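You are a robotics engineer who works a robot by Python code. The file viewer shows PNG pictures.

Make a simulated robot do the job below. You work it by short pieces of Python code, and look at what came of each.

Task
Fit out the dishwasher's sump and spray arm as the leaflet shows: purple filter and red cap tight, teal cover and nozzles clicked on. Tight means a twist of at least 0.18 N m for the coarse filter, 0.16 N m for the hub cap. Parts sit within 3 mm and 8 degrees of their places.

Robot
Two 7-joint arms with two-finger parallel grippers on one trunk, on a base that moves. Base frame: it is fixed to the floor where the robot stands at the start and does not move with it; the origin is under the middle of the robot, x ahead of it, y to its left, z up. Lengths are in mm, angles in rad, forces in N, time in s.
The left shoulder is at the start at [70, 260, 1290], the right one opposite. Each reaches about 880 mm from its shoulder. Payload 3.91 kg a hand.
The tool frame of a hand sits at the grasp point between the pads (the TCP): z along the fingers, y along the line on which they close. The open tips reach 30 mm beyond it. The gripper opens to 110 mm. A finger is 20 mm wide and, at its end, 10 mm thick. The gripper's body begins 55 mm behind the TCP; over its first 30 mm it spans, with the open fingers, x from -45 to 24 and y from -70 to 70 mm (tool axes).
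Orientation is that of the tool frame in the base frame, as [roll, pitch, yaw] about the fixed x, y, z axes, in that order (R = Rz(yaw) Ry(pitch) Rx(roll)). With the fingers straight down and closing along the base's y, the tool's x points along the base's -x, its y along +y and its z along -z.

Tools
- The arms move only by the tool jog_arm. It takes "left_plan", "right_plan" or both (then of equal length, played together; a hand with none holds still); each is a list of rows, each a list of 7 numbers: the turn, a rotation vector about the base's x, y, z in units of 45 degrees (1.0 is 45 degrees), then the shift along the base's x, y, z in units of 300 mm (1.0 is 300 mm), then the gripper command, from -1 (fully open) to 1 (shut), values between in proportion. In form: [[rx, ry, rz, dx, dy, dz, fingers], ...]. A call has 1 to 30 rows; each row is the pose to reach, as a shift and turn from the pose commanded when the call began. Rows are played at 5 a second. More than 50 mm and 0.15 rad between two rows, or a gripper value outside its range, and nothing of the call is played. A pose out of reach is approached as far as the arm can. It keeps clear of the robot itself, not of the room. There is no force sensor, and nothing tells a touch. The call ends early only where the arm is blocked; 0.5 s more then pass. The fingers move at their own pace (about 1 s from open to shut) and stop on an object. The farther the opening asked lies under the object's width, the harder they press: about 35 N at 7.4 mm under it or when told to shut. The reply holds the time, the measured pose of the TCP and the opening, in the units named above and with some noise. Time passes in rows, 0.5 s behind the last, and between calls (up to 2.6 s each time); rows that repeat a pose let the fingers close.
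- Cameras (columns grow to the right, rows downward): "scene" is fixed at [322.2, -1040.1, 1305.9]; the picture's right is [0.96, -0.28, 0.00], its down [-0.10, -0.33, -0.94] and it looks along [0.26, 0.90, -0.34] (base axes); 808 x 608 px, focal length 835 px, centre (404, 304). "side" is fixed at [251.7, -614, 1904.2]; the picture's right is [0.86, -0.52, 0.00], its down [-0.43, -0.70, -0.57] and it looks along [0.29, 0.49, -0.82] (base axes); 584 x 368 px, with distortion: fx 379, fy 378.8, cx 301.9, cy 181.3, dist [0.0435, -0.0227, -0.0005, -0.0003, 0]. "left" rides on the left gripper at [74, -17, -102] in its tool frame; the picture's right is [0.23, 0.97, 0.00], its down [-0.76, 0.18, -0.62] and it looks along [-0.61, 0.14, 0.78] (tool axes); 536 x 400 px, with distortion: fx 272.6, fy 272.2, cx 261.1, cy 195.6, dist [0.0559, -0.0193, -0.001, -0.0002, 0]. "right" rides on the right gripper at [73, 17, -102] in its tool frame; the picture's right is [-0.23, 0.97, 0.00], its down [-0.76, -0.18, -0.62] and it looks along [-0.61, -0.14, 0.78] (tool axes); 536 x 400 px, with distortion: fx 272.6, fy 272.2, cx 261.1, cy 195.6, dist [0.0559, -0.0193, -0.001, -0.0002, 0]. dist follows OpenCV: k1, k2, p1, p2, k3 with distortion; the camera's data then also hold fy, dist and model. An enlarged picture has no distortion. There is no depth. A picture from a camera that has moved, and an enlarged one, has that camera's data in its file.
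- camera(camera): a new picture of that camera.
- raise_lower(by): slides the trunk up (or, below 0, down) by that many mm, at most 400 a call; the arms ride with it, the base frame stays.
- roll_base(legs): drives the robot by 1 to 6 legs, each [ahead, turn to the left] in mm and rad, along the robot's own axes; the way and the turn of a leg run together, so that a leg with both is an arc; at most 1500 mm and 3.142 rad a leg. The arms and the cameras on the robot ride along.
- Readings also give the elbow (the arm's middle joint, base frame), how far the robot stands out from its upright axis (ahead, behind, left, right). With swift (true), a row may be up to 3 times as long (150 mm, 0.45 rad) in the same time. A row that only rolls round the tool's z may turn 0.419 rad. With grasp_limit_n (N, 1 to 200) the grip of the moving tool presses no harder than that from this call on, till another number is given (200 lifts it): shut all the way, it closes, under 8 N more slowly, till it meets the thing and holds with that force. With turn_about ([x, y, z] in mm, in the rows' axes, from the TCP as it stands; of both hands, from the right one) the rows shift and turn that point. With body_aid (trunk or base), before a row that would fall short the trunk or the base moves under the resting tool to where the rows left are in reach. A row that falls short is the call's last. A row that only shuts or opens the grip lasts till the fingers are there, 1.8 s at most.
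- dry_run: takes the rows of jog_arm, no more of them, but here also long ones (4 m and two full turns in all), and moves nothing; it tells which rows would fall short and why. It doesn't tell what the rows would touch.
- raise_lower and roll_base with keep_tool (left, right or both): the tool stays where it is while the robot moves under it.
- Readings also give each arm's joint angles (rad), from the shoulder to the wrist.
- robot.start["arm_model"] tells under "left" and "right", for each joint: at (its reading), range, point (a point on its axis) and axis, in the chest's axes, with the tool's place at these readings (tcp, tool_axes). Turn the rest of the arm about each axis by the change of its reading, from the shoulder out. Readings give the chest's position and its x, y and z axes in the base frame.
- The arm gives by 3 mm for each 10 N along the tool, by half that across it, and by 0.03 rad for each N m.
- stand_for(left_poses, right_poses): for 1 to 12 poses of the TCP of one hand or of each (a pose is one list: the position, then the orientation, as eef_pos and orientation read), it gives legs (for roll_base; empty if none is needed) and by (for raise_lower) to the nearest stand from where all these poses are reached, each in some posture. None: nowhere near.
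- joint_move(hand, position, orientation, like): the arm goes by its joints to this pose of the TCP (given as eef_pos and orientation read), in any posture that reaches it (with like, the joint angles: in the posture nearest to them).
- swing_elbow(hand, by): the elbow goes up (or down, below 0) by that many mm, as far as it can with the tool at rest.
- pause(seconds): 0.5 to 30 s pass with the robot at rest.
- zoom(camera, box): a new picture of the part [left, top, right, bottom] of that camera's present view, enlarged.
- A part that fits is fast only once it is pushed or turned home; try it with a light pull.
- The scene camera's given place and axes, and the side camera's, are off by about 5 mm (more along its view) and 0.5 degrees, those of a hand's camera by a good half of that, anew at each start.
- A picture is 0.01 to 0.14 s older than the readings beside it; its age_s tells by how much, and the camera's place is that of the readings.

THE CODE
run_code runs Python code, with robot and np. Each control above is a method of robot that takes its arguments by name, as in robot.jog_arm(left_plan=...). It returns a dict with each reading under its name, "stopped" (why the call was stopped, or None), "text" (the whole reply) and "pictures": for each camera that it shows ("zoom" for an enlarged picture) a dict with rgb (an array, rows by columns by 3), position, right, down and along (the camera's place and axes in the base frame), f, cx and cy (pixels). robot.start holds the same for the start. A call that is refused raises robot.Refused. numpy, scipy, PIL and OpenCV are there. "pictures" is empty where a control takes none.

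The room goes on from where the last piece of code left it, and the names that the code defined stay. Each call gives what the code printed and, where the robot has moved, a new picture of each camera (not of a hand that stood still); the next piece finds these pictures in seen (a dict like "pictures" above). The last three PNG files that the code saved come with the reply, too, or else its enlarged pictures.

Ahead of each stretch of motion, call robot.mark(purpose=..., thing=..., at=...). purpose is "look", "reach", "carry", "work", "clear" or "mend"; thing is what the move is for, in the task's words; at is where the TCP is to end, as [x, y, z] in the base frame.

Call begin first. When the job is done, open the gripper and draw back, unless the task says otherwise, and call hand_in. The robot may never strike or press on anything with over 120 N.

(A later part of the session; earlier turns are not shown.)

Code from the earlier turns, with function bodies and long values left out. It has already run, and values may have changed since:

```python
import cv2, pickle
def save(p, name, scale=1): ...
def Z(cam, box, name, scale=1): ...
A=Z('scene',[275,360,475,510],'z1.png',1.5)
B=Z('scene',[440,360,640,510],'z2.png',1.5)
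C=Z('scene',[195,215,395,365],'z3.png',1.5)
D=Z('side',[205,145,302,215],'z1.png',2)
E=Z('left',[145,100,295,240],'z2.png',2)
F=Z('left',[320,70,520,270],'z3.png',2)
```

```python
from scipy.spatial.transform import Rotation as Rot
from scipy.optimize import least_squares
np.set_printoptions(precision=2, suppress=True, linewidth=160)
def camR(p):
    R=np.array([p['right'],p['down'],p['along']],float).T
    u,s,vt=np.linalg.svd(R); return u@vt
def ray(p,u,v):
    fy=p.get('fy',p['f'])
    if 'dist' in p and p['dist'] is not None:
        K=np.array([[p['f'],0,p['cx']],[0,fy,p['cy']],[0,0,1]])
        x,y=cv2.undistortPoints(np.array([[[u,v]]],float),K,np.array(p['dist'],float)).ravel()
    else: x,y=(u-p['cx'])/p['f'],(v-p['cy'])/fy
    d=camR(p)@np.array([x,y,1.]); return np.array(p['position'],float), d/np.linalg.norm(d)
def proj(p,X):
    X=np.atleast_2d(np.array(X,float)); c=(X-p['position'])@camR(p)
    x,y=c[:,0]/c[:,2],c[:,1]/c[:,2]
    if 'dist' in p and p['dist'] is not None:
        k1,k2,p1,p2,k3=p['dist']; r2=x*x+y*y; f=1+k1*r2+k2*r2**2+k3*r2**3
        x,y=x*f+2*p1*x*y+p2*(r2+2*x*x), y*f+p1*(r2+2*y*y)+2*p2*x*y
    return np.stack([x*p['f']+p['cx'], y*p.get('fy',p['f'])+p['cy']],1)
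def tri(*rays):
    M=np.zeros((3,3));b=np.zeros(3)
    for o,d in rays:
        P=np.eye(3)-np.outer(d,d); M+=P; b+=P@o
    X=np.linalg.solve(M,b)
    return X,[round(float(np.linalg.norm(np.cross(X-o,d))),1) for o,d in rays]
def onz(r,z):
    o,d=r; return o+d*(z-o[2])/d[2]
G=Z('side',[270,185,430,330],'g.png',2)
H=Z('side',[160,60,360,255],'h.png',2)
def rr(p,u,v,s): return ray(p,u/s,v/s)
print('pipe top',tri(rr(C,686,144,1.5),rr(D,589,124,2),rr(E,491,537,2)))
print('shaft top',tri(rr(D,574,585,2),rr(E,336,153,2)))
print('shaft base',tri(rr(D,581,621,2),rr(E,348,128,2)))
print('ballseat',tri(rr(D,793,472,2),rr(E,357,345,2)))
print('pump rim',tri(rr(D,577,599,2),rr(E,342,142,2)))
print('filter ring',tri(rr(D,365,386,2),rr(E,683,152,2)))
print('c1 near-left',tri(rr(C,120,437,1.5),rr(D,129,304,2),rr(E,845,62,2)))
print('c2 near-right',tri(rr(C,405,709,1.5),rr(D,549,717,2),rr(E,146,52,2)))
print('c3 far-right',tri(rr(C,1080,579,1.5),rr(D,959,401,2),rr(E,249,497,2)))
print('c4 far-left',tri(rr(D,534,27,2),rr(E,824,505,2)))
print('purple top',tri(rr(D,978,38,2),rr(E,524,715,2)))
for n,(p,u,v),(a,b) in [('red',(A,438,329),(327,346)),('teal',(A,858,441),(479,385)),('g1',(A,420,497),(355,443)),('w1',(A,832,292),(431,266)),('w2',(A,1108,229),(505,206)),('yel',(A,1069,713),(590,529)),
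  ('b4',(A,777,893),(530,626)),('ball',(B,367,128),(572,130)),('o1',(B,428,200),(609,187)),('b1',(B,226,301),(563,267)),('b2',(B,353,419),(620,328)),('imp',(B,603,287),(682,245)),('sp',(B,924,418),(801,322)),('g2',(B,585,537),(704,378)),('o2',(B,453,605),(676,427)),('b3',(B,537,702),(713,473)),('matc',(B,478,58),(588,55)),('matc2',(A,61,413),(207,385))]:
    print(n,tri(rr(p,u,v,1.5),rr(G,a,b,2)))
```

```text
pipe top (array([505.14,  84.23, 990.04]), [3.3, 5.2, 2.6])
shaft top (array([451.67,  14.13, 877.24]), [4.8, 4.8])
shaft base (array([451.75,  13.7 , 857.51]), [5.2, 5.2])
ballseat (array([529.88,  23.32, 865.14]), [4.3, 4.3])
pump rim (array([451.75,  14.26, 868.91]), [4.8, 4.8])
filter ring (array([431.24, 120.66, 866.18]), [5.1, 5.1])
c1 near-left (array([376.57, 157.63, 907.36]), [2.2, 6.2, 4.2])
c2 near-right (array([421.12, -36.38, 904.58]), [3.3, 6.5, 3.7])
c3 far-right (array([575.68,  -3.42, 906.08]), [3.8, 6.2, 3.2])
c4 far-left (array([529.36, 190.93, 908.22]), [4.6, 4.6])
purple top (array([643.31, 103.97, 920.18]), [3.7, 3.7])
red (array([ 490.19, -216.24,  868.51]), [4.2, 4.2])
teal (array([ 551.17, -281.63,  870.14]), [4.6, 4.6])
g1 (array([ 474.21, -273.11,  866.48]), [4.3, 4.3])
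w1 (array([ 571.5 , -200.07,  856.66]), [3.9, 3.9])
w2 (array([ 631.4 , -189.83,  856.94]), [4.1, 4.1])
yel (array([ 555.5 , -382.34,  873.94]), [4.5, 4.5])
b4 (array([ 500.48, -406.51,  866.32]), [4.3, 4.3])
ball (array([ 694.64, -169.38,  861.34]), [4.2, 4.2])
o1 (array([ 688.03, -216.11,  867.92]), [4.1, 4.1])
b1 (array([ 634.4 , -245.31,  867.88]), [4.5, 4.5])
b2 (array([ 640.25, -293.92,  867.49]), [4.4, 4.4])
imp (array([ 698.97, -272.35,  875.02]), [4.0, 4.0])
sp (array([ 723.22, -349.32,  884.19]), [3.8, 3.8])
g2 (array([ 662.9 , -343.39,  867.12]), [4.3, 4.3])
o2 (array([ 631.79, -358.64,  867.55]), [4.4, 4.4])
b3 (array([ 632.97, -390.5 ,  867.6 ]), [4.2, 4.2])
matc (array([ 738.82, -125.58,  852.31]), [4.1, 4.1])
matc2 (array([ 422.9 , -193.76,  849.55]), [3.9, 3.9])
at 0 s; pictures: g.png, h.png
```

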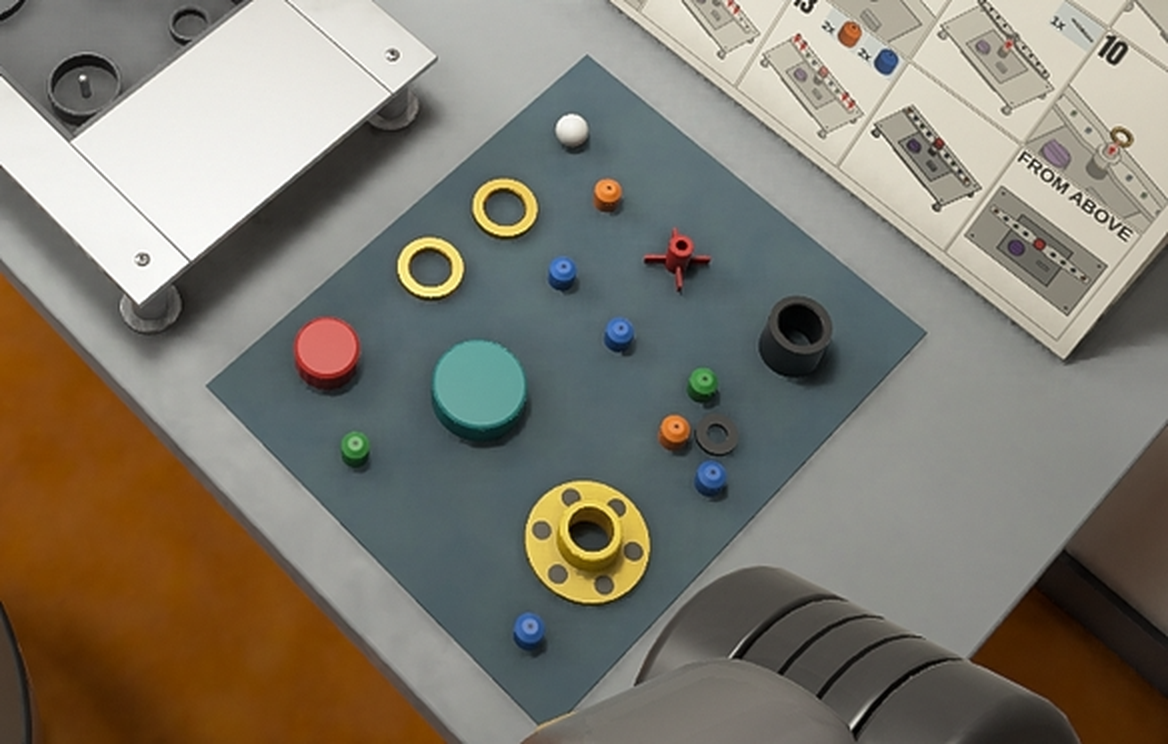

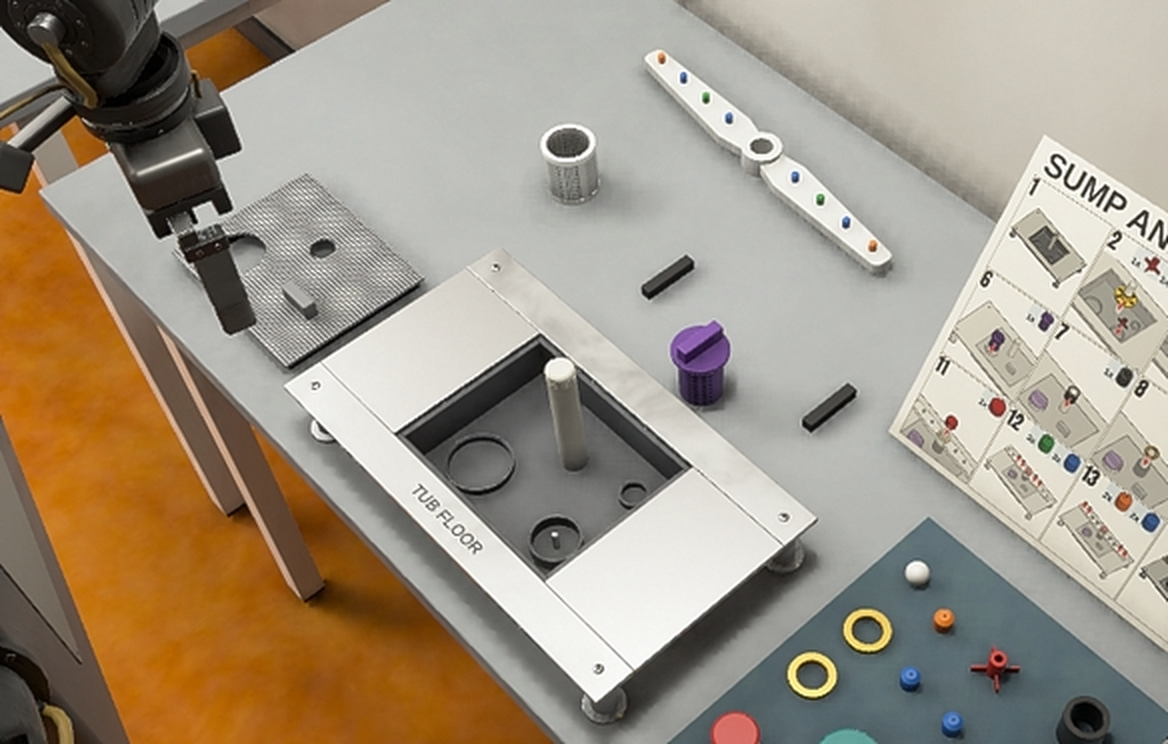

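```python
I_=Z('scene',[140,0,480,380],'z1.png',1.5)
J=Z('side',[85,60,225,160],'z2.png',2)
K=Z('right',[400,20,536,190],'z3.png',2)
for i in range(4):
    r=robot.camera(camera='right'); p=r['pictures']['right']; print(p['position'],p['along'],r.get('right_eef_pos'),r.get('right_orientation'),r.get('time'))
print(r['text'])
```

```text
[ 351.1 -607.8 1270.8] [ 0.61 -0.14 -0.78] None None None
[ 351.1 -607.8 1270.8] [ 0.61 -0.14 -0.78] None None None
[ 351.1 -607.8 1270.8] [ 0.61 -0.14 -0.78] None None None
[ 351.1 -607.8 1270.8] [ 0.61 -0.14 -0.78] None None None
taken
at 0 s; pictures: z1.png, z2.png, z3.png
```

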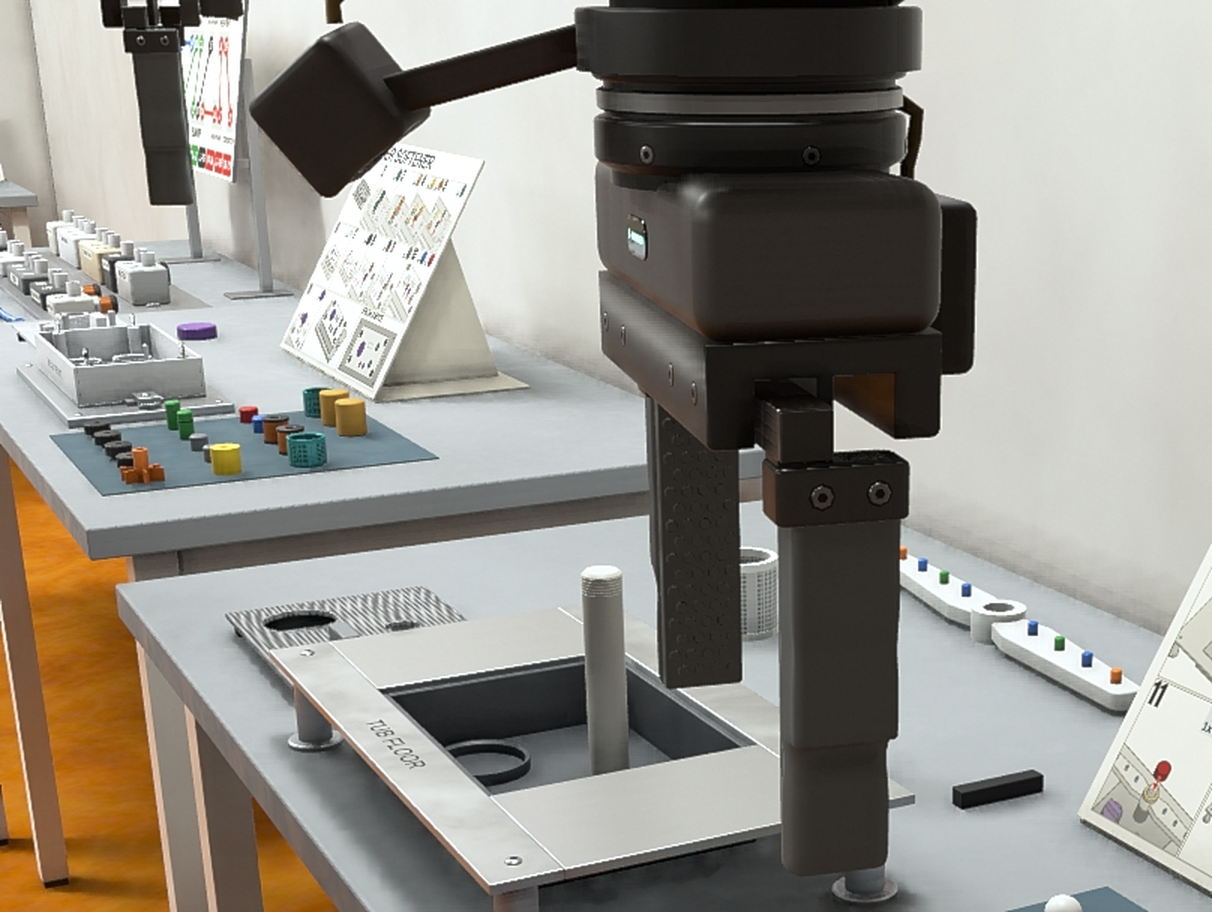

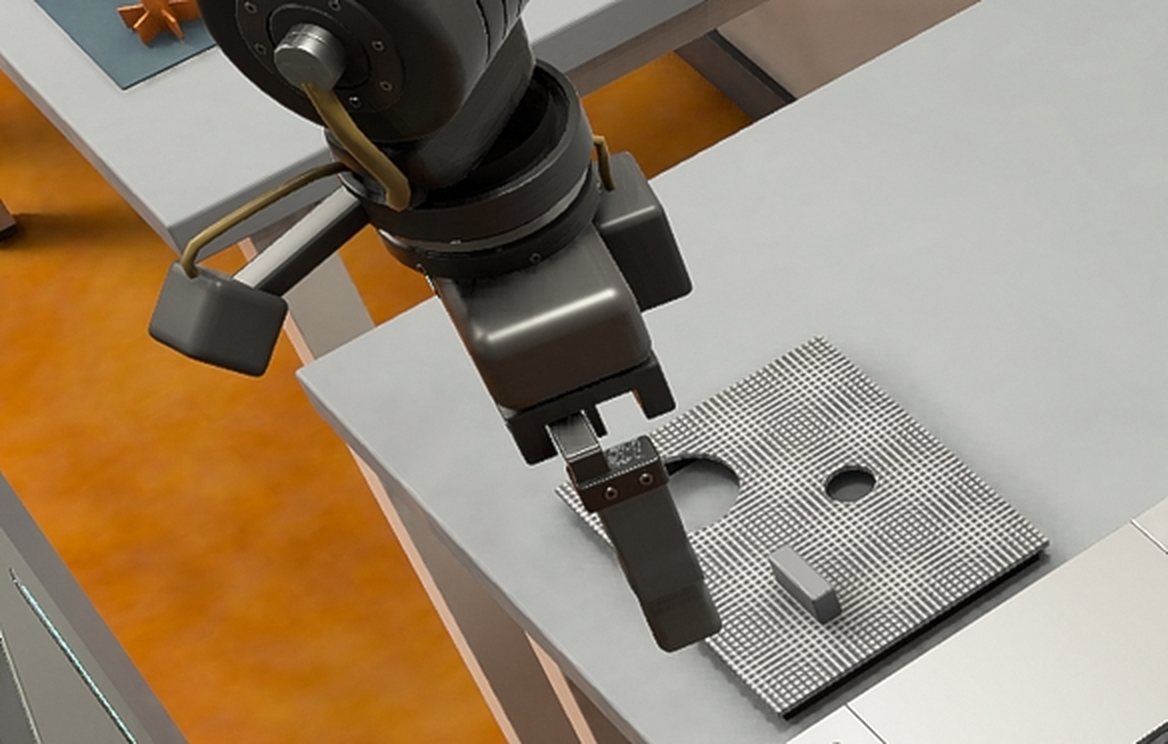

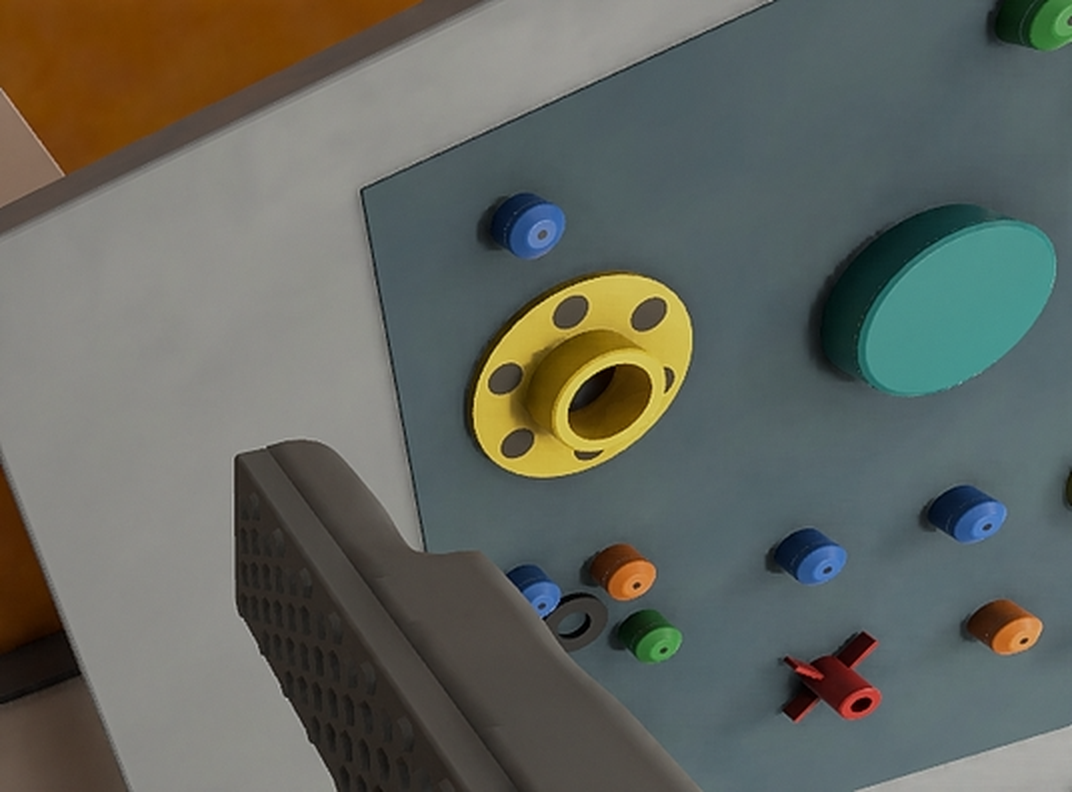

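```python
L1=Z('scene',[415,210,550,312],'z1.png',1.5)
L2=Z('side',[243,65,345,140],'z2.png',2)
L3=Z('scene',[140,215,275,317],'z3.png',1.5)
```

```text
at 0 s; pictures: z1.png, z2.png, z3.png
```

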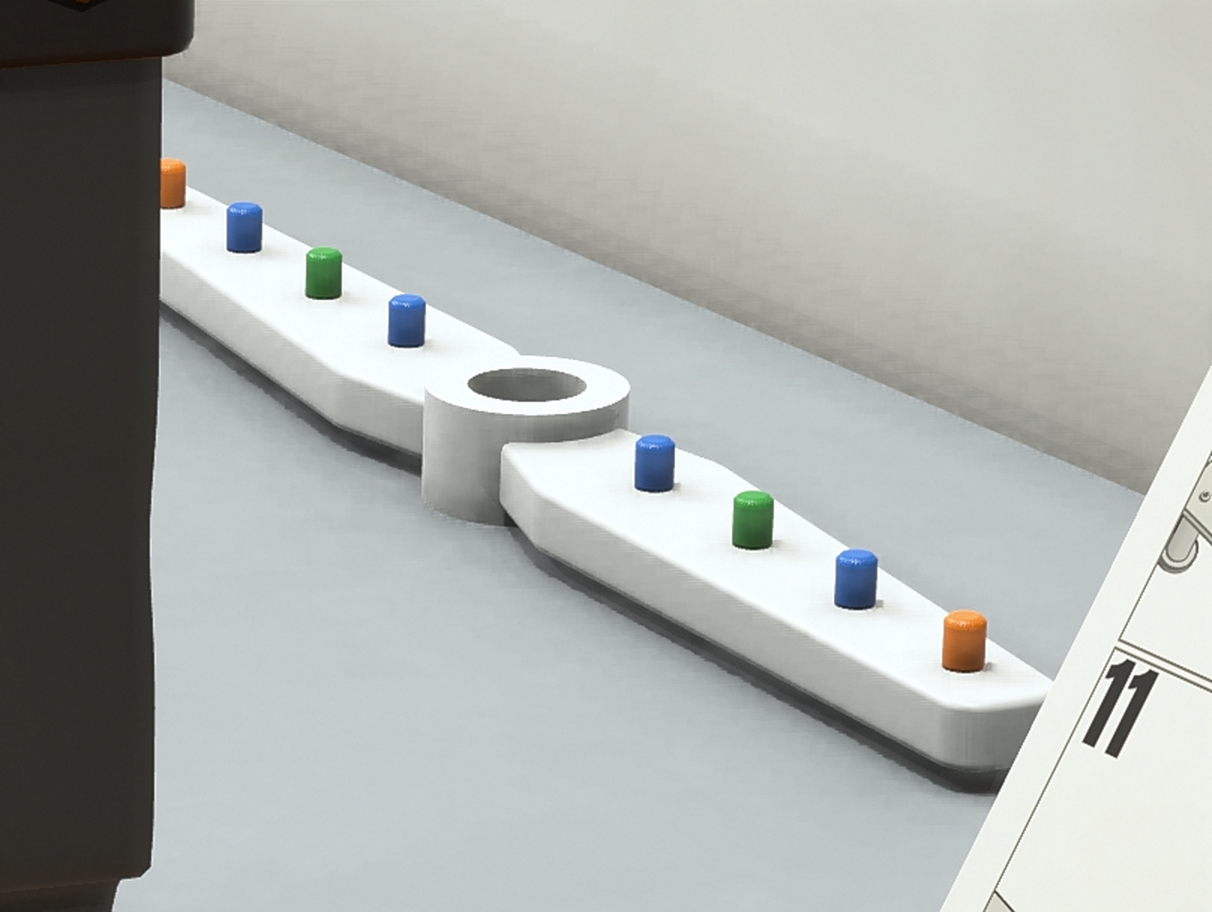

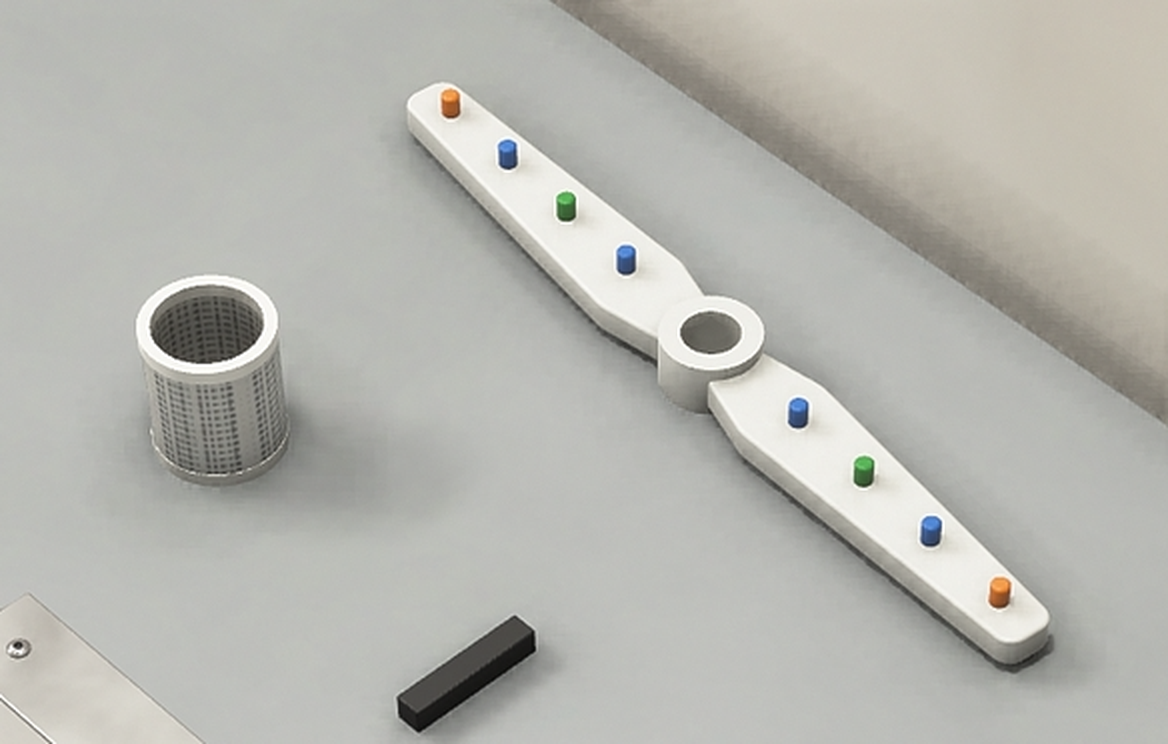

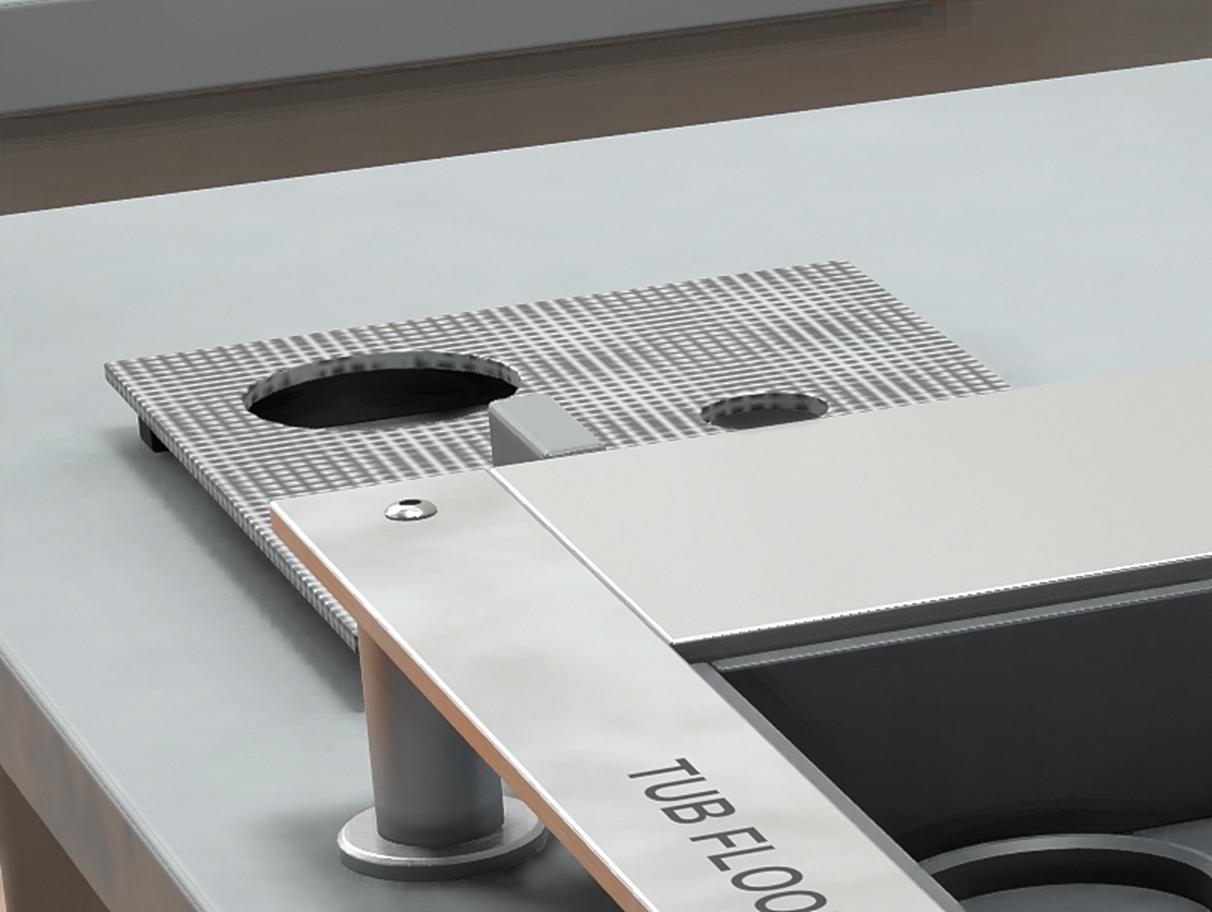

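```python
R1=Z('right',[100,90,420,290],'z1.png',2)
Lf=Z('left',[100,90,420,290],'z2.png',2)
R2=Z('scene',[305,180,465,375],'z3.png',1.5)
```

```text
at 0 s; pictures: z1.png, z2.png, z3.png
```

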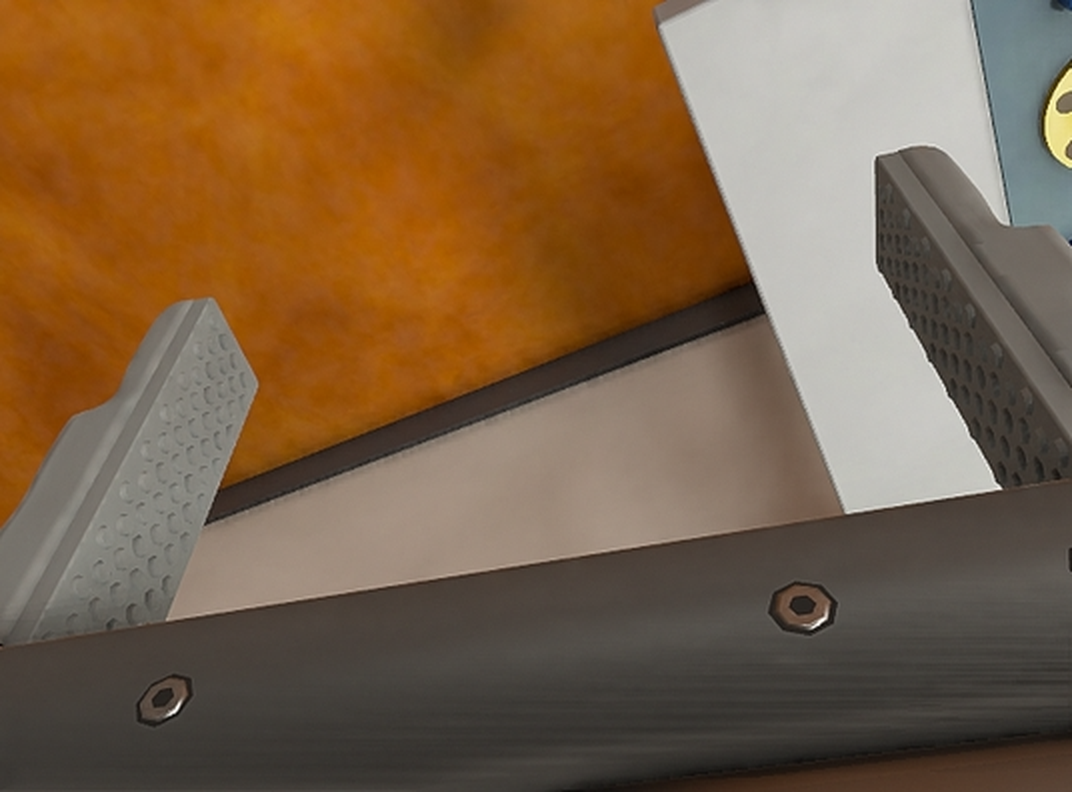

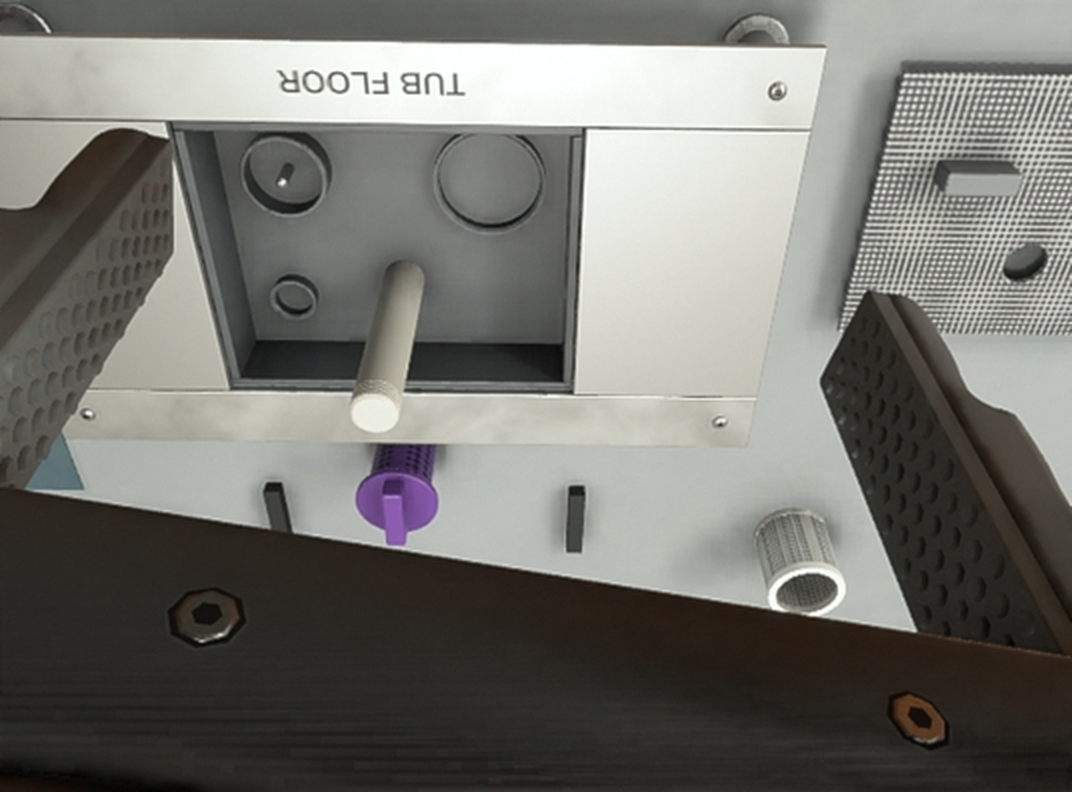

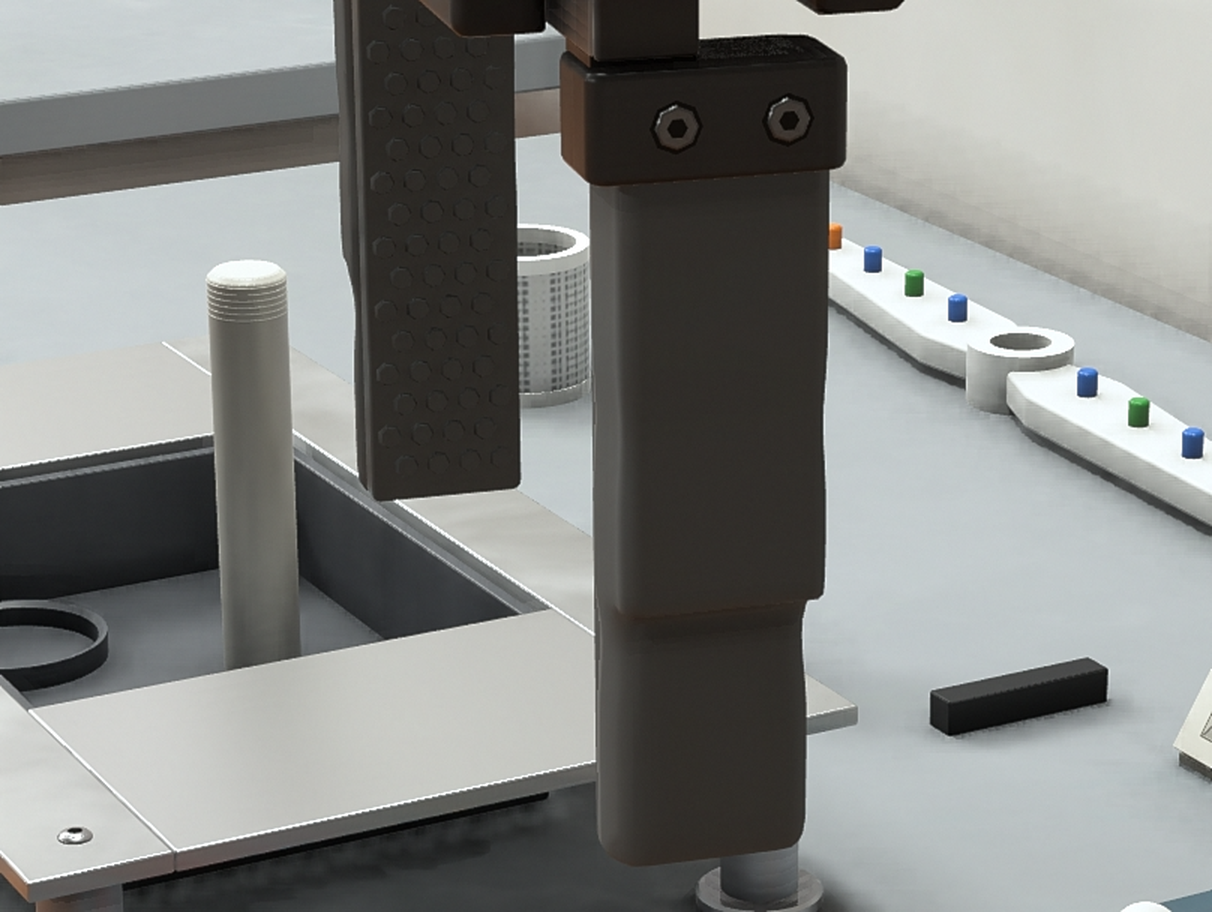

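```python
def Rrpy(o): return Rot.from_euler('xyz',o).as_matrix()
def RV(v): return Rot.from_rotvec(v).as_matrix()
def LOG(R): return Rot.from_matrix(R).as_rotvec()
class BA:
    def __init__(s):
        s.cams={}; s.poses={}; s.obs=[]; s.tobs=[]; s.pts={}; s.zg={}; s.val={}; s.extra=[]; s.eq=[]
        for c in ['scene','side']:
            p=robot.start['pictures'][c]; s.cams[c]=(camR(p),np.array(p['position'],float))
        for h in ['left','right']:
            p=robot.start['pictures'][h]; Rt=Rrpy(robot.start[h+'_orientation']); t=np.array(robot.start[h+'_eef_pos'])
            s.cams[h]=(Rt.T@camR(p), Rt.T@(p['position']-t))
        for c in s.cams: s.val['c:'+c]=np.zeros(6)
    def addpose(s,name,hand,r,sp=0.5,sr=0.0015):
        s.poses[name]=(hand,Rrpy(r[hand+'_orientation']),np.array(r[hand+'_eef_pos'],float),sp,sr); s.val['p:'+name]=np.zeros(6)
    def tool(s,name,val=None):
        val=val or s.val; h,R,t,_,_=s.poses[name]; d=val['p:'+name]; return RV(d[3:]/1000)@R, t+d[:3]
    def he(s,c,val=None):
        val=val or s.val; R,t=s.cams[c]; d=val['c:'+c]; return R@RV(d[3:]/1000), t+R@d[:3]
    def cam(s,view,val=None):
        if view in ('scene','side'): return s.he(view,val)
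        Rt,tt=s.tool(view,val); R,t=s.he(s.poses[view][0],val); return Rt@R, tt+Rt@t
    def norm(s,p,u,v,sc):
        return (u/sc-p['cx'])/p['f'],(v/sc-p['cy'])/p.get('fy',p['f'])
    def ray(s,view,p,u,v,sc):
        R,t=s.cam(view); x,y=s.norm(p,u,v,sc); d=R@np.array([x,y,1]); return t,d/np.linalg.norm(d)
    def proj(s,view,p,X,sc=1):
        R,t=s.cam(view); q=dict(p); q['position']=t; q['right'],q['down'],q['along']=R.T; return proj(q,X)*sc
    def add(s,view,p,sc,d,sig=1.5):
        for n,(u,v) in d.items():
            s.obs.append((view,n,s.norm(p,u,v,sc),sig/sc/p['f']))
    def addtool(s,view,pose,p,sc,X,uv,sigmm=0.4):
        s.tobs.append((view,pose,np.array(X,float),s.norm(p,uv[0],uv[1],sc),sigmm))
    def init(s):
        names={o[1] for o in s.obs}
        for n in names:
            if 'x:'+n in s.val: continue
            rs={}
            for v,m,(x,y),sg in s.obs:
                if m==n:
                    R,t=s.cam(v); d=R@np.array([x,y,1]); rs[v]=(t,d/np.linalg.norm(d))
            if len(rs)>1: s.val['x:'+n]=tri(*rs.values())[0]
            else:
                g=[k for k,l in s.zg.items() if n in l]
                if g and 'z:'+g[0] in s.val: s.val['x:'+n]=onz(list(rs.values())[0],s.val['z:'+g[0]][0])
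        for g,l in s.zg.items():
            if 'z:'+g not in s.val: s.val['z:'+g]=np.array([np.mean([s.val['x:'+n][2] for n in l if 'x:'+n in s.val])])
    def res(s,val,detail=False):
        r=[];C={};lab=[]
        def cam(v):
            if v not in C: C[v]=s.cam(v,val)
            return C[v]
        for v,n,(x,y),sg in s.obs:
            if 'x:'+n not in val: continue
            R,t=cam(v); c=(val['x:'+n]-t)@R; r+= [(c[0]/c[2]-x)/sg,(c[1]/c[2]-y)/sg]; lab+=[(v,n)]*2
        for v,po,X,(x,y),sg in s.tobs:
            R,t=cam(v); Rt,tt=s.tool(po,val); c=(Rt@X+tt-t)@R; r+=[(c[0]-x*c[2])/sg,(c[1]-y*c[2])/sg]; lab+=[(v,'tool',tuple(X))]*2
        for c in s.cams:
            d=val['c:'+c]; sp,sr=((np.array([5,5,8]),8.) if c in('scene','side') else (np.array([3,3,4]),5.))
            r+=list(d[:3]/sp)+list(d[3:]/sr); lab+=[('cam',c)]*6
        for n,(h,R,t,sp,sr) in s.poses.items():
            d=val['p:'+n]; r+=list(d[:3]/sp)+list(d[3:]/1000/sr); lab+=[('pose',n)]*6
        for g,l in s.zg.items():
            for n in l:
                if 'x:'+n in val: r.append((val['x:'+n][2]-val['z:'+g][0])/0.1); lab.append(('z',n))
        for a,b in s.eq:
            if 'x:'+a in val and 'x:'+b in val: r+=list((val['x:'+a]-val['x:'+b])[:2]/0.1); lab+=[('eq',a,b)]*2
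        for f in s.extra:
            e=list(np.atleast_1d(f(val))); r+=e; lab+=[('extra',)]*len(e)
        return (np.array(r),lab) if detail else np.array(r)
    def solve(s,show=True):
        s.init(); s.init()
        keys=list(s.val); sz=np.cumsum([0]+[len(s.val[k]) for k in keys])
        un=lambda x:{k:x[sz[i]:sz[i+1]] for i,k in enumerate(keys)}
        x=np.concatenate([s.val[k] for k in keys]).astype(float)
        for it in range(5):
            r0=s.res(un(x)); Jm=np.empty((len(r0),len(x)))
            for i in range(len(x)):
                x2=x.copy(); x2[i]+=1e-3; Jm[:,i]=(s.res(un(x2))-r0)/1e-3
            w=1/np.sqrt(np.maximum(1,np.abs(r0)/2.5)) if it>1 else np.ones(len(r0))
            dx=np.linalg.lstsq(Jm*w[:,None],-r0*w,rcond=None)[0]; x=x+dx
            if np.abs(dx).max()<0.01 and it>1: break
        s.val={k:v.copy() for k,v in un(x).items()}
        s.sd=un(np.sqrt(np.diag(np.linalg.pinv(Jm.T@Jm))))
        r,lab=s.res(s.val,True)
        if show:
            print('rms',np.sqrt(np.mean(r**2)).round(2),'worst',[(lab[i],round(r[i],1)) for i in np.argsort(-abs(r))[:6]])
    def X(s,n): return s.val['x:'+n].copy()
    def show(s,*names):
        for k in s.val:
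            if not names or k[2:] in names: print(k,s.val[k],'+-',s.sd[k])
ba=BA()
ba.addpose('L0','left',robot.start); ba.addpose('R0','right',robot.start)
ba.add('scene',A,1.5,dict(red=(438,329),teal=(858,441),g1=(420,497),w1=(832,292),w2=(1108,229),yel=(1069,713),b4=(777,893),mat2=(61,413)))
ba.add('scene',B,1.5,dict(ball=(367,128),o1=(428,200),b1=(226,301),b2=(353,419),imp=(603,287),sp=(924,418),g2=(585,537),o2=(453,605),b3=(537,702),mat1=(478,58)))
ba.add('side',G,2,dict(red=(327,346),teal=(479,385),g1=(355,443),w1=(431,266),w2=(505,206),yel=(590,529),b4=(530,626),ball=(572,130),o1=(609,187),b1=(563,267),b2=(620,328),imp=(682,245),sp=(801,322),g2=(704,378),o2=(676,427),b3=(713,473),mat1=(588,55),mat2=(207,385),sNR=(142,259),sFR=(393,54),mat3=(927,332)))
ba.add('R0',K,2,dict(b4=(542,235),yel=(609,401),teal=(957,308),b3=(542,606),o2=(636,585),g2=(660,649),b2=(826,570),b1=(987,526),o1=(1023,641),imp=(861,704),g1=(1070,20),mat4=(361,190)))
ba.add('scene',C,1.5,dict(pipe=(686,142),c1=(120,437),c2=(405,709),c3=(1080,579),sNR=(464,866)))
ba.add('side',D,2,dict(pipe=(589,124),c1=(129,304),c2=(549,717),c3=(959,401),c4=(534,27),shaft=(574,585),seat=(793,472),pump=(577,599),ring=(365,386)))
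ba.add('L0',E,2,dict(pipe=(491,537),c1=(845,62),c2=(146,52),c3=(249,497),c4=(824,505),shaft=(336,153),seat=(357,345),pump=(342,142),ring=(683,152),sFR=(12,540)))
ba.add('L0',F,2,dict(sNL=(258,117),sFL=(190,505),mNL=(857,101),mNR=(402,95),mFL=(704,404),mFR=(328,396),fine=(291,701),mhole=(547,317)),2)
ba.add('side',J,2,dict(mFL=(820,336),mFR=(1050,545),mNR=(781,711),mNL=(554,489),mhole=(851,483)),2)
ba.add('scene',L3,1.5,dict(mNL=(105,363),mFL=(847,261),sNL=(411,502),c1=(672,641),mhole=(764,411)),2)
ba.add('side',H,2,dict(sNL=(316,385),sFL=(496,267)))
ba.add('side',L2,2,dict(hub=(711,332),fine=(207,325),p0=(450,96),p1=(507,147),p2=(566,199),p3=(626,252),p4=(799,405),p5=(864,463),p6=(932,523),p7=(1000,585),sFL=(18,647)))
ba.add('scene',L1,1.5,dict(hub=(527,384),p1=(244,206),p2=(324,252),p3=(407,299),p4=(655,440),p5=(753,496),p6=(857,555),p7=(965,616)))
for X,uv in [((10,-55,30),(213,297)),((-10,-55,30),(259,386)),((10,55,30),(875,157)),((-10,55,30),(876,263))]: ba.addtool('R0','R0',R1,2,X,uv)
for X,uv in [((10,-55,30),(171,138)),((-10,-55,30),(173,251)),((10,55,30),(869,290)),((-10,55,30),(819,381))]: ba.addtool('L0','L0',Lf,2,X,uv)
for X,uv in [((10,55,30),(374,502)),((-10,55,30),(521,488))]: ba.addtool('scene','R0',R2,1.5,X,uv)
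ba.zg=dict(noz=['g1','g2','b1','b2','b3','b4','o1','o2'],mat=['mat1','mat2','mat3','mat4'],tub=['c1','c2','c3','c4'],scr=['sNR','sFR','sNL','sFL'],peg=['p%d'%i for i in range(8)],mesh=['mNL','mNR','mFL','mFR','mhole'],w=['w1','w2'])
ba.eq=[('shaft','pump')]
ba.solve(); ba.show()
print(ba.he('left'),ba.he('right'))
```

```text
rms 0.4 worst [(('R0', 'teal'), np.float64(1.6)), (('L0', 'tool', (np.float64(10.0), np.float64(55.0), np.float64(30.0))), np.float64(-1.5)), (('L0', 'tool', (np.float64(-10.0), np.float64(-55.0), np.float64(30.0))), np.float64(1.5)), (('R0', 'tool', (np.float64(10.0), np.float64(55.0), np.float64(30.0))), np.float64(-1.4)), (('cam', 'right'), np.float64(-1.4)), (('side', 'mNR'), np.float64(1.4))]
c:scene [-0.04  0.51  0.11 -5.15  3.01  2.29] +- [1.02 0.82 1.85 1.05 1.44 1.37]
c:side [-0.47 -5.26  0.75  1.55  6.46 -1.51] +- [2.23 2.62 1.75 2.45 1.99 1.72]
c:left [ 2.21 -0.02 -0.27  0.25 -0.73 -4.45] +- [0.53 0.49 0.51 2.85 2.84 1.84]
c:right [ 0.03  1.17 -5.45 -2.16 -0.62  0.36] +- [0.43 0.46 0.53 2.5  2.18 1.83]
p:L0 [-0.08 -0.09  0.21 -0.17  0.08 -0.14] +- [0.49 0.5  0.48 1.44 1.45 1.39]
p:R0 [ 0.06  0.05 -0.23 -0.09 -0.08 -0.21] +- [0.48 0.49 0.48 1.44 1.44 1.4 ]
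x:mNR [334.55 318.4  853.79] +- [1.36 1.88 1.49]
x:sNL [343.99 243.86 902.51] +- [1.15 1.47 1.01]
x:fine [674.03 403.87 896.96] +- [2.   2.78 2.53]
x:p1 [841.31 465.41 866.04] +- [2.21 2.88 1.5 ]
x:o2 [ 641.83 -352.85  857.69] +- [1.02 1.01 1.  ]
x:imp [ 710.16 -265.14  864.52] +- [1.26 1.34 1.2 ]
x:b1 [ 644.9  -237.96  857.68] +- [1.07 1.18 1.  ]
x:ring [437.98 123.87 861.78] +- [1.16 1.25 1.42]
x:sp [ 734.48 -343.17  873.98] +- [1.34 1.46 1.24]
x:sFR [621.32 -82.92 902.51] +- [1.28 1.29 1.01]
x:p5 [868.12 238.22 866.03] +- [2.02 2.28 1.49]
x:hub [857.77 333.35 862.02] +- [2.15 2.71 1.62]
x:c1 [382.19 162.09 900.22] +- [1.04 1.18 0.92]
x:mNL [290.15 512.44 853.79] +- [1.49 2.71 1.48]
x:pump [457.99  16.1  866.81] +- [1.02 1.1  1.22]
x:shaft [457.99  16.1  874.99] +- [1.02 1.1  1.2 ]
x:mFR [487.02 351.88 853.78] +- [1.65 2.15 1.49]
x:seat [537.3   25.53 861.97] +- [1.18 1.24 1.37]
x:w2 [ 641.59 -182.18  846.44] +- [1.14 1.42 1.14]
x:p6 [872.87 198.42 866.03] +- [2.   2.19 1.49]
x:p4 [863.51 277.63 866.03] +- [2.05 2.38 1.5 ]
x:mat2 [ 429.81 -187.36  840.44] +- [0.8  1.33 1.14]
x:b4 [ 508.13 -401.94  857.69] +- [0.74 0.89 1.  ]
x:red [ 498.16 -209.55  859.2 ] +- [0.87 1.47 1.16]
x:mat1 [ 751.34 -116.07  840.45] +- [1.47 1.64 1.14]
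x:b2 [ 650.47 -287.82  857.69] +- [1.06 1.1  1.  ]
x:p7 [877.39 158.88 866.04] +- [1.97 2.1  1.49]
x:sFL [538.52 287.1  902.51] +- [1.42 1.71 1.01]
x:g1 [ 481.91 -267.55  857.69] +- [0.77 1.07 1.  ]
x:g2 [ 672.86 -338.59  857.69] +- [1.1  1.05 1.  ]
x:c4 [539.01 196.92 900.22] +- [1.31 1.39 0.92]
x:p2 [845.99 425.66 866.03] +- [2.17 2.77 1.5 ]
x:sNR [ 426.24 -125.93  902.52] +- [0.81 1.22 1.  ]
x:b3 [ 642.9  -384.85  857.69] +- [1.01 0.98 1.  ]
x:teal [ 560.23 -274.27  860.08] +- [0.91 1.24 1.11]
x:o1 [ 698.99 -208.93  857.68] +- [1.22 1.28 1.  ]
x:mFL [444.94 546.88 853.77] +- [1.66 2.92 1.49]
x:mhole [418.1  439.64 853.79] +- [1.49 2.48 1.48]
x:w1 [ 580.57 -192.63  846.44] +- [1.   1.36 1.14]
x:yel [ 564.02 -377.54  865.09] +- [0.88 1.02 1.08]
x:p3 [850.7  386.29 866.03] +- [2.14 2.66 1.5 ]
x:c2 [426.37 -34.85 900.2 ] +- [0.87 1.02 0.91]
x:c3 [582.73  -0.86 900.24] +- [1.09 1.17 0.92]
x:ball [ 706.12 -161.02  850.34] +- [1.35 1.72 1.33]
x:pipe [511.97  87.87 984.48] +- [1.01 1.03 0.86]
z:noz [857.69] +- [1.]
z:mat [840.45] +- [1.14]
z:tub [900.22] +- [0.91]
z:scr [902.51] +- [1.]
z:peg [866.03] +- [1.49]
z:mesh [853.79] +- [1.48]
z:w [846.44] +- [1.14]
x:mat4 [ 488.23 -449.77  840.45] +- [0.9  0.86 1.15]
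x:p0 [836.53 504.88 866.03] +- [2.35 3.1  1.5 ]
x:mat3 [ 810.49 -378.25  840.45] +- [1.73 1.45 1.15]
(array([[ 0.23, -0.76, -0.61],
       [ 0.97,  0.18,  0.14],
       [ 0.  , -0.62,  0.78]]), array([  73.61,  -14.66, -101.05])) (array([[-0.23, -0.76, -0.61],
       [ 0.97, -0.18, -0.14],
       [ 0.  , -0.62,  0.78]]), array([  77.64,   18.33, -105.96]))
at 0 s; pictures: none, as the robot has not moved
```

```python
def rad(view,p,sc,c,*uvs):
    out=[]
    for u,v in uvs:
        o,d=ba.ray(view,p,u,v,sc); dh=d[:2]/np.linalg.norm(d[:2]); w=np.array(c[:2])-o[:2]
        out.append(dh[0]*w[1]-dh[1]*w[0])
    return np.array(out)
def dia(view,p,sc,c,a,b): r=rad(view,p,sc,c,a,b); return round(abs(r[0]-r[1]),1)
def hz(view,p,sc,c,r,u,v):
    o,d=ba.ray(view,p,u,v,sc); w=np.array(c[:2])-o[:2]; n=np.linalg.norm(d[:2]); L=w@d[:2]/n; e2=w@w-L*L
    t=(L-np.sign(r)*np.sqrt(max(r*r-e2,0)))/n; return round((o+t*d)[2],1)
X=ba.X
print('red',dia('scene',A,1.5,X('red'),(337,350),(540,345)),hz('scene',A,1.5,X('red'),17.5,440,464))
print('teal',dia('scene',A,1.5,X('teal'),(708,460),(1009,455)),hz('scene',A,1.5,X('teal'),25,860,613))
print('noz',dia('scene',A,1.5,X('g1'),(376,530),(466,530)),hz('scene',A,1.5,X('g1'),7.5,422,603),hz('scene',A,1.5,X('g1'),7.5,422,538),hz('scene',A,1.5,X('g1'),7.5,422,552))
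print('w',dia('scene',A,1.5,X('w1'),(732,295),(932,295)),dia('scene',A,1.5,X('w1'),(770,296),(896,296)),dia('scene',A,1.5,X('w1'),(763,292),(903,292)),hz('scene',A,1.5,X('w1'),18,832,366))
print('yel hub',dia('scene',A,1.5,X('yel'),(962,720),(1175,720)),'bore',dia('scene',A,1.5,X('yel'),(990,713),(1148,713)),'disc',2*rad('scene',A,1.5,X('yel'),(856,820)),'disc top',hz('scene',A,1.5,X('yel'),16,1070,874))
print('ball',dia('scene',B,1.5,X('ball'),(318,128),(415,128)))
print('imp',dia('scene',B,1.5,X('imp'),(565,290),(641,290)),'bore',dia('scene',B,1.5,X('imp'),(584,287),(622,287)),'vanes',dia('scene',B,1.5,X('imp'),(496,345),(703,370)),hz('scene',B,1.5,X('imp'),6.5,592,378),hz('scene',B,1.5,X('imp'),6.5,603,415))
print('sp',dia('scene',B,1.5,X('sp'),(819,420),(1029,425)),'bore',dia('scene',B,1.5,X('sp'),(851,420),(997,420)),hz('scene',B,1.5,X('sp'),17,912,640))
print('pipe',dia('scene',C,1.5,X('pipe'),(645,400),(748,400)),dia('scene',C,1.5,X('pipe'),(633,160),(738,160)),'thread end',hz('scene',C,1.5,X('pipe'),11,688,207),'base',hz('side',D,2,X('pipe'),11,630,410))
print('ring',dia('side',D,2,X('ring'),(268,390),(464,380)),dia('side',D,2,X('ring'),(277,390),(455,380)),hz('side',D,2,X('ring'),30,375,478))
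print('pump',dia('side',D,2,X('pump'),(500,605),(654,595)),dia('side',D,2,X('pump'),(508,605),(646,595)),hz('side',D,2,X('pump'),22,585,683),'shaft',dia('side',D,2,X('pump'),(565,586),(584,584)),hz('side',D,2,X('pump'),2.5,582,628))
print('seat',dia('side',D,2,X('seat'),(750,474),(836,470)),dia('side',D,2,X('seat'),(758,474),(828,470)))
print('hub',dia('scene',L1,1.5,X('hub'),(424,387),(630,387)),dia('scene',L1,1.5,X('hub'),(468,384),(587,384)),hz('scene',L1,1.5,X('hub'),20,495,525),'arm top',hz('scene',L1,1.5,X('p4'),3.5,655,492),'peg',dia('scene',L1,1.5,X('p7'),(943,640),(987,640)))
print('fine',dia('side',L2,2,X('fine'),(136,328),(279,322)),dia('side',L2,2,X('fine'),(150,328),(264,322)),dia('side',L2,2,X('fine'),(146,390),(285,390)),hz('side',L2,2,X('fine'),27,220,485),hz('side',L2,2,X('fine'),27,211,384))
def T2(a,b): return tri(ba.ray(*a),ba.ray(*b))
print('purple handle corners', T2(('side',D,913,66,2),('L0',E,540,673,2)),T2(('side',D,934,86,2),('L0',E,505,673,2)),T2(('side',D,1043,17,2),('L0',E,511,757,2)))
print('purple lid',T2(('side',D,979,70,2),('L0',E,528,688,2)))
print('mesh handle',T2(('side',J,771,552,2),('L0',F,545,214,2)),T2(('side',J,790,545,2),('L0',F,535,240,2)),T2(('side',J,815,600,2),('L0',F,458,213,2)),T2(('side',J,835,591,2),('L0',F,452,239,2)))
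ex=X('c3')-X('c2')+X('c4')-X('c1'); ey=X('c1')-X('c2')+X('c4')-X('c3'); print(np.degrees(np.arctan2(ex[1],ex[0])),np.degrees(np.arctan2(-ey[0],ey[1])),np.linalg.norm(ex)/2,np.linalg.norm(ey)/2)
TH=np.radians(12.6); RT=RV([0,0,TH])
cen=np.mean([X(n) for n in ['c1','c2','c3','c4']],0)
for n in ['c1','c2','c3','c4','pipe','pump','seat','ring','sNL','sFR']: print(n,RT.T@(X(n)-cen))
for n in ['mNL','mNR','mFL','mFR','mhole','hub','p0','p7','fine','imp','sp','b4','pipe']: print(n,RT.T@X(n))
print('table edge',[RT.T@onz(ba.ray('scene',robot.start['pictures']['scene'],u,v,1),839.5) for u,v in [(106,244),(385,606)]])
```

```text
red 38.0 840.3
teal 53.9 839.8
noz 15.9 840.8 853.8 851.0
w 39.1 24.7 27.4 839.8
yel hub 34.1 bore 25.3 disc [-68.07] disc top 845.6
ball 20.0
imp 14.1 bore 7.0 vanes 38.8 848.5 840.9
sp 35.7 bore 24.8 839.5
pipe 24.2 24.3 thread end 972.0 base 853.5
ring 59.7 54.3 853.9
pump 45.9 41.2 854.0 shaft 5.7 854.1
seat 26.6 21.7
hub 42.1 24.3 837.7 arm top 856.3 peg 8.0
fine 54.3 43.4 53.6 839.0 892.5
purple handle corners (array([631.05, 110.49, 913.21]), [0.4, 0.4]) (array([631.47,  97.82, 916.1 ]), [0.3, 0.3]) (array([676.27, 105.6 , 915.14]), [0.8, 0.8])
purple lid (array([653.19, 107.47, 900.05]), [0.2, 0.2])
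mesh handle (array([364.34, 396.88, 873.25]), [1.4, 1.4]) (array([375.21, 398.07, 873.19]), [0.3, 0.3]) (array([371.88, 357.53, 873.92]), [0.4, 0.4]) (array([383.59, 361.58, 871.36]), [1.0, 1.0])
12.391801935925992 12.555514787476962 160.3263095286927 202.1941212026937
c1 [-80.24 101.21  -0.  ]
c2 [ -80.08 -100.62   -0.02]
c3 [  79.93 -101.57    0.02]
c4 [ 80.4  100.99   0.  ]
pipe [30.22  0.46 84.26]
pump [-38.12 -57.8  -33.41]
seat [ 41.34 -65.9  -38.25]
ring [-34.13  51.73 -38.44]
sNL [-99.69 189.34   2.29]
sFR [  99.68 -190.06    2.29]
mNL [394.95 436.81 853.79]
mNR [395.95 237.75 853.79]
mFL [553.53 436.65 853.77]
mFR [552.05 237.16 853.78]
mhole [503.94 337.84 853.79]
hub [909.83 138.2  862.02]
p0 [926.52 310.24 866.03]
p7 [890.92 -36.34 866.04]
fine [745.9  247.11 896.96]
imp [ 635.22 -413.67  864.52]
sp [ 641.93 -495.12  873.98]
b4 [ 408.21 -503.11  857.69]
pipe [518.81 -25.93 984.48]
table edge [array([344.  , 610.18, 839.5 ]), array([ 340.67, -594.71,  839.5 ])]
at 0 s; pictures: none, as the robot has not moved
```

```python
S0=Z('side',[0,40,300,368],'z1.png',2)
def down(yaw): return [np.pi,0,float(np.pi+yaw if yaw<=0 else yaw-np.pi)]
print(robot.stand_for(left_poses=[[858,333,880]+down(TH)]))
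print(robot.stand_for(left_poses=[[858,333,880]+down(TH+np.pi/2),[512,88,1020]+down(TH+np.pi/2)]))
print(robot.stand_for(right_poses=[[734,-343,885]+down(TH),[458,16,890]+down(TH),[537,25,890]+down(TH)]))
im=S0['rgb'].copy(); im=cv2.resize(im,None,fx=2,fy=2)
for z in [200,900,1100,1300,1400]:
    for x in [100,150,200]:
        P=ba.proj('side',S0,[[x,-150,z],[x,150,z]],2).astype(int)
        cv2.line(im,tuple(P[0]),tuple(P[1]),(0,255,0),1); cv2.putText(im,f'{x},{z}',tuple(P[0]),0,0.4,(255,255,0))
save(im,'z1.png')
```

```text
{'stopped': None, 'text': 'legs: [[300.0, 0.0]]\nby: 0.0', 'legs': [[300.0, 0.0]], 'by': 0.0, 'pictures': {}}
{'stopped': None, 'text': 'legs: [[0.0, 0.244], [309.2, 0.0], [0.0, -0.244]]\nby: 0.0', 'legs': [[0.0, 0.244], [309.2, 0.0], [0.0, -0.244]], 'by': 0.0, 'pictures': {}}
{'stopped': None, 'text': 'legs: [[225.0, 0.0]]\nby: 100.0', 'legs': [[225.0, 0.0]], 'by': 100.0, 'pictures': {}}
at 0 s; pictures: scene, side, z1.png
```

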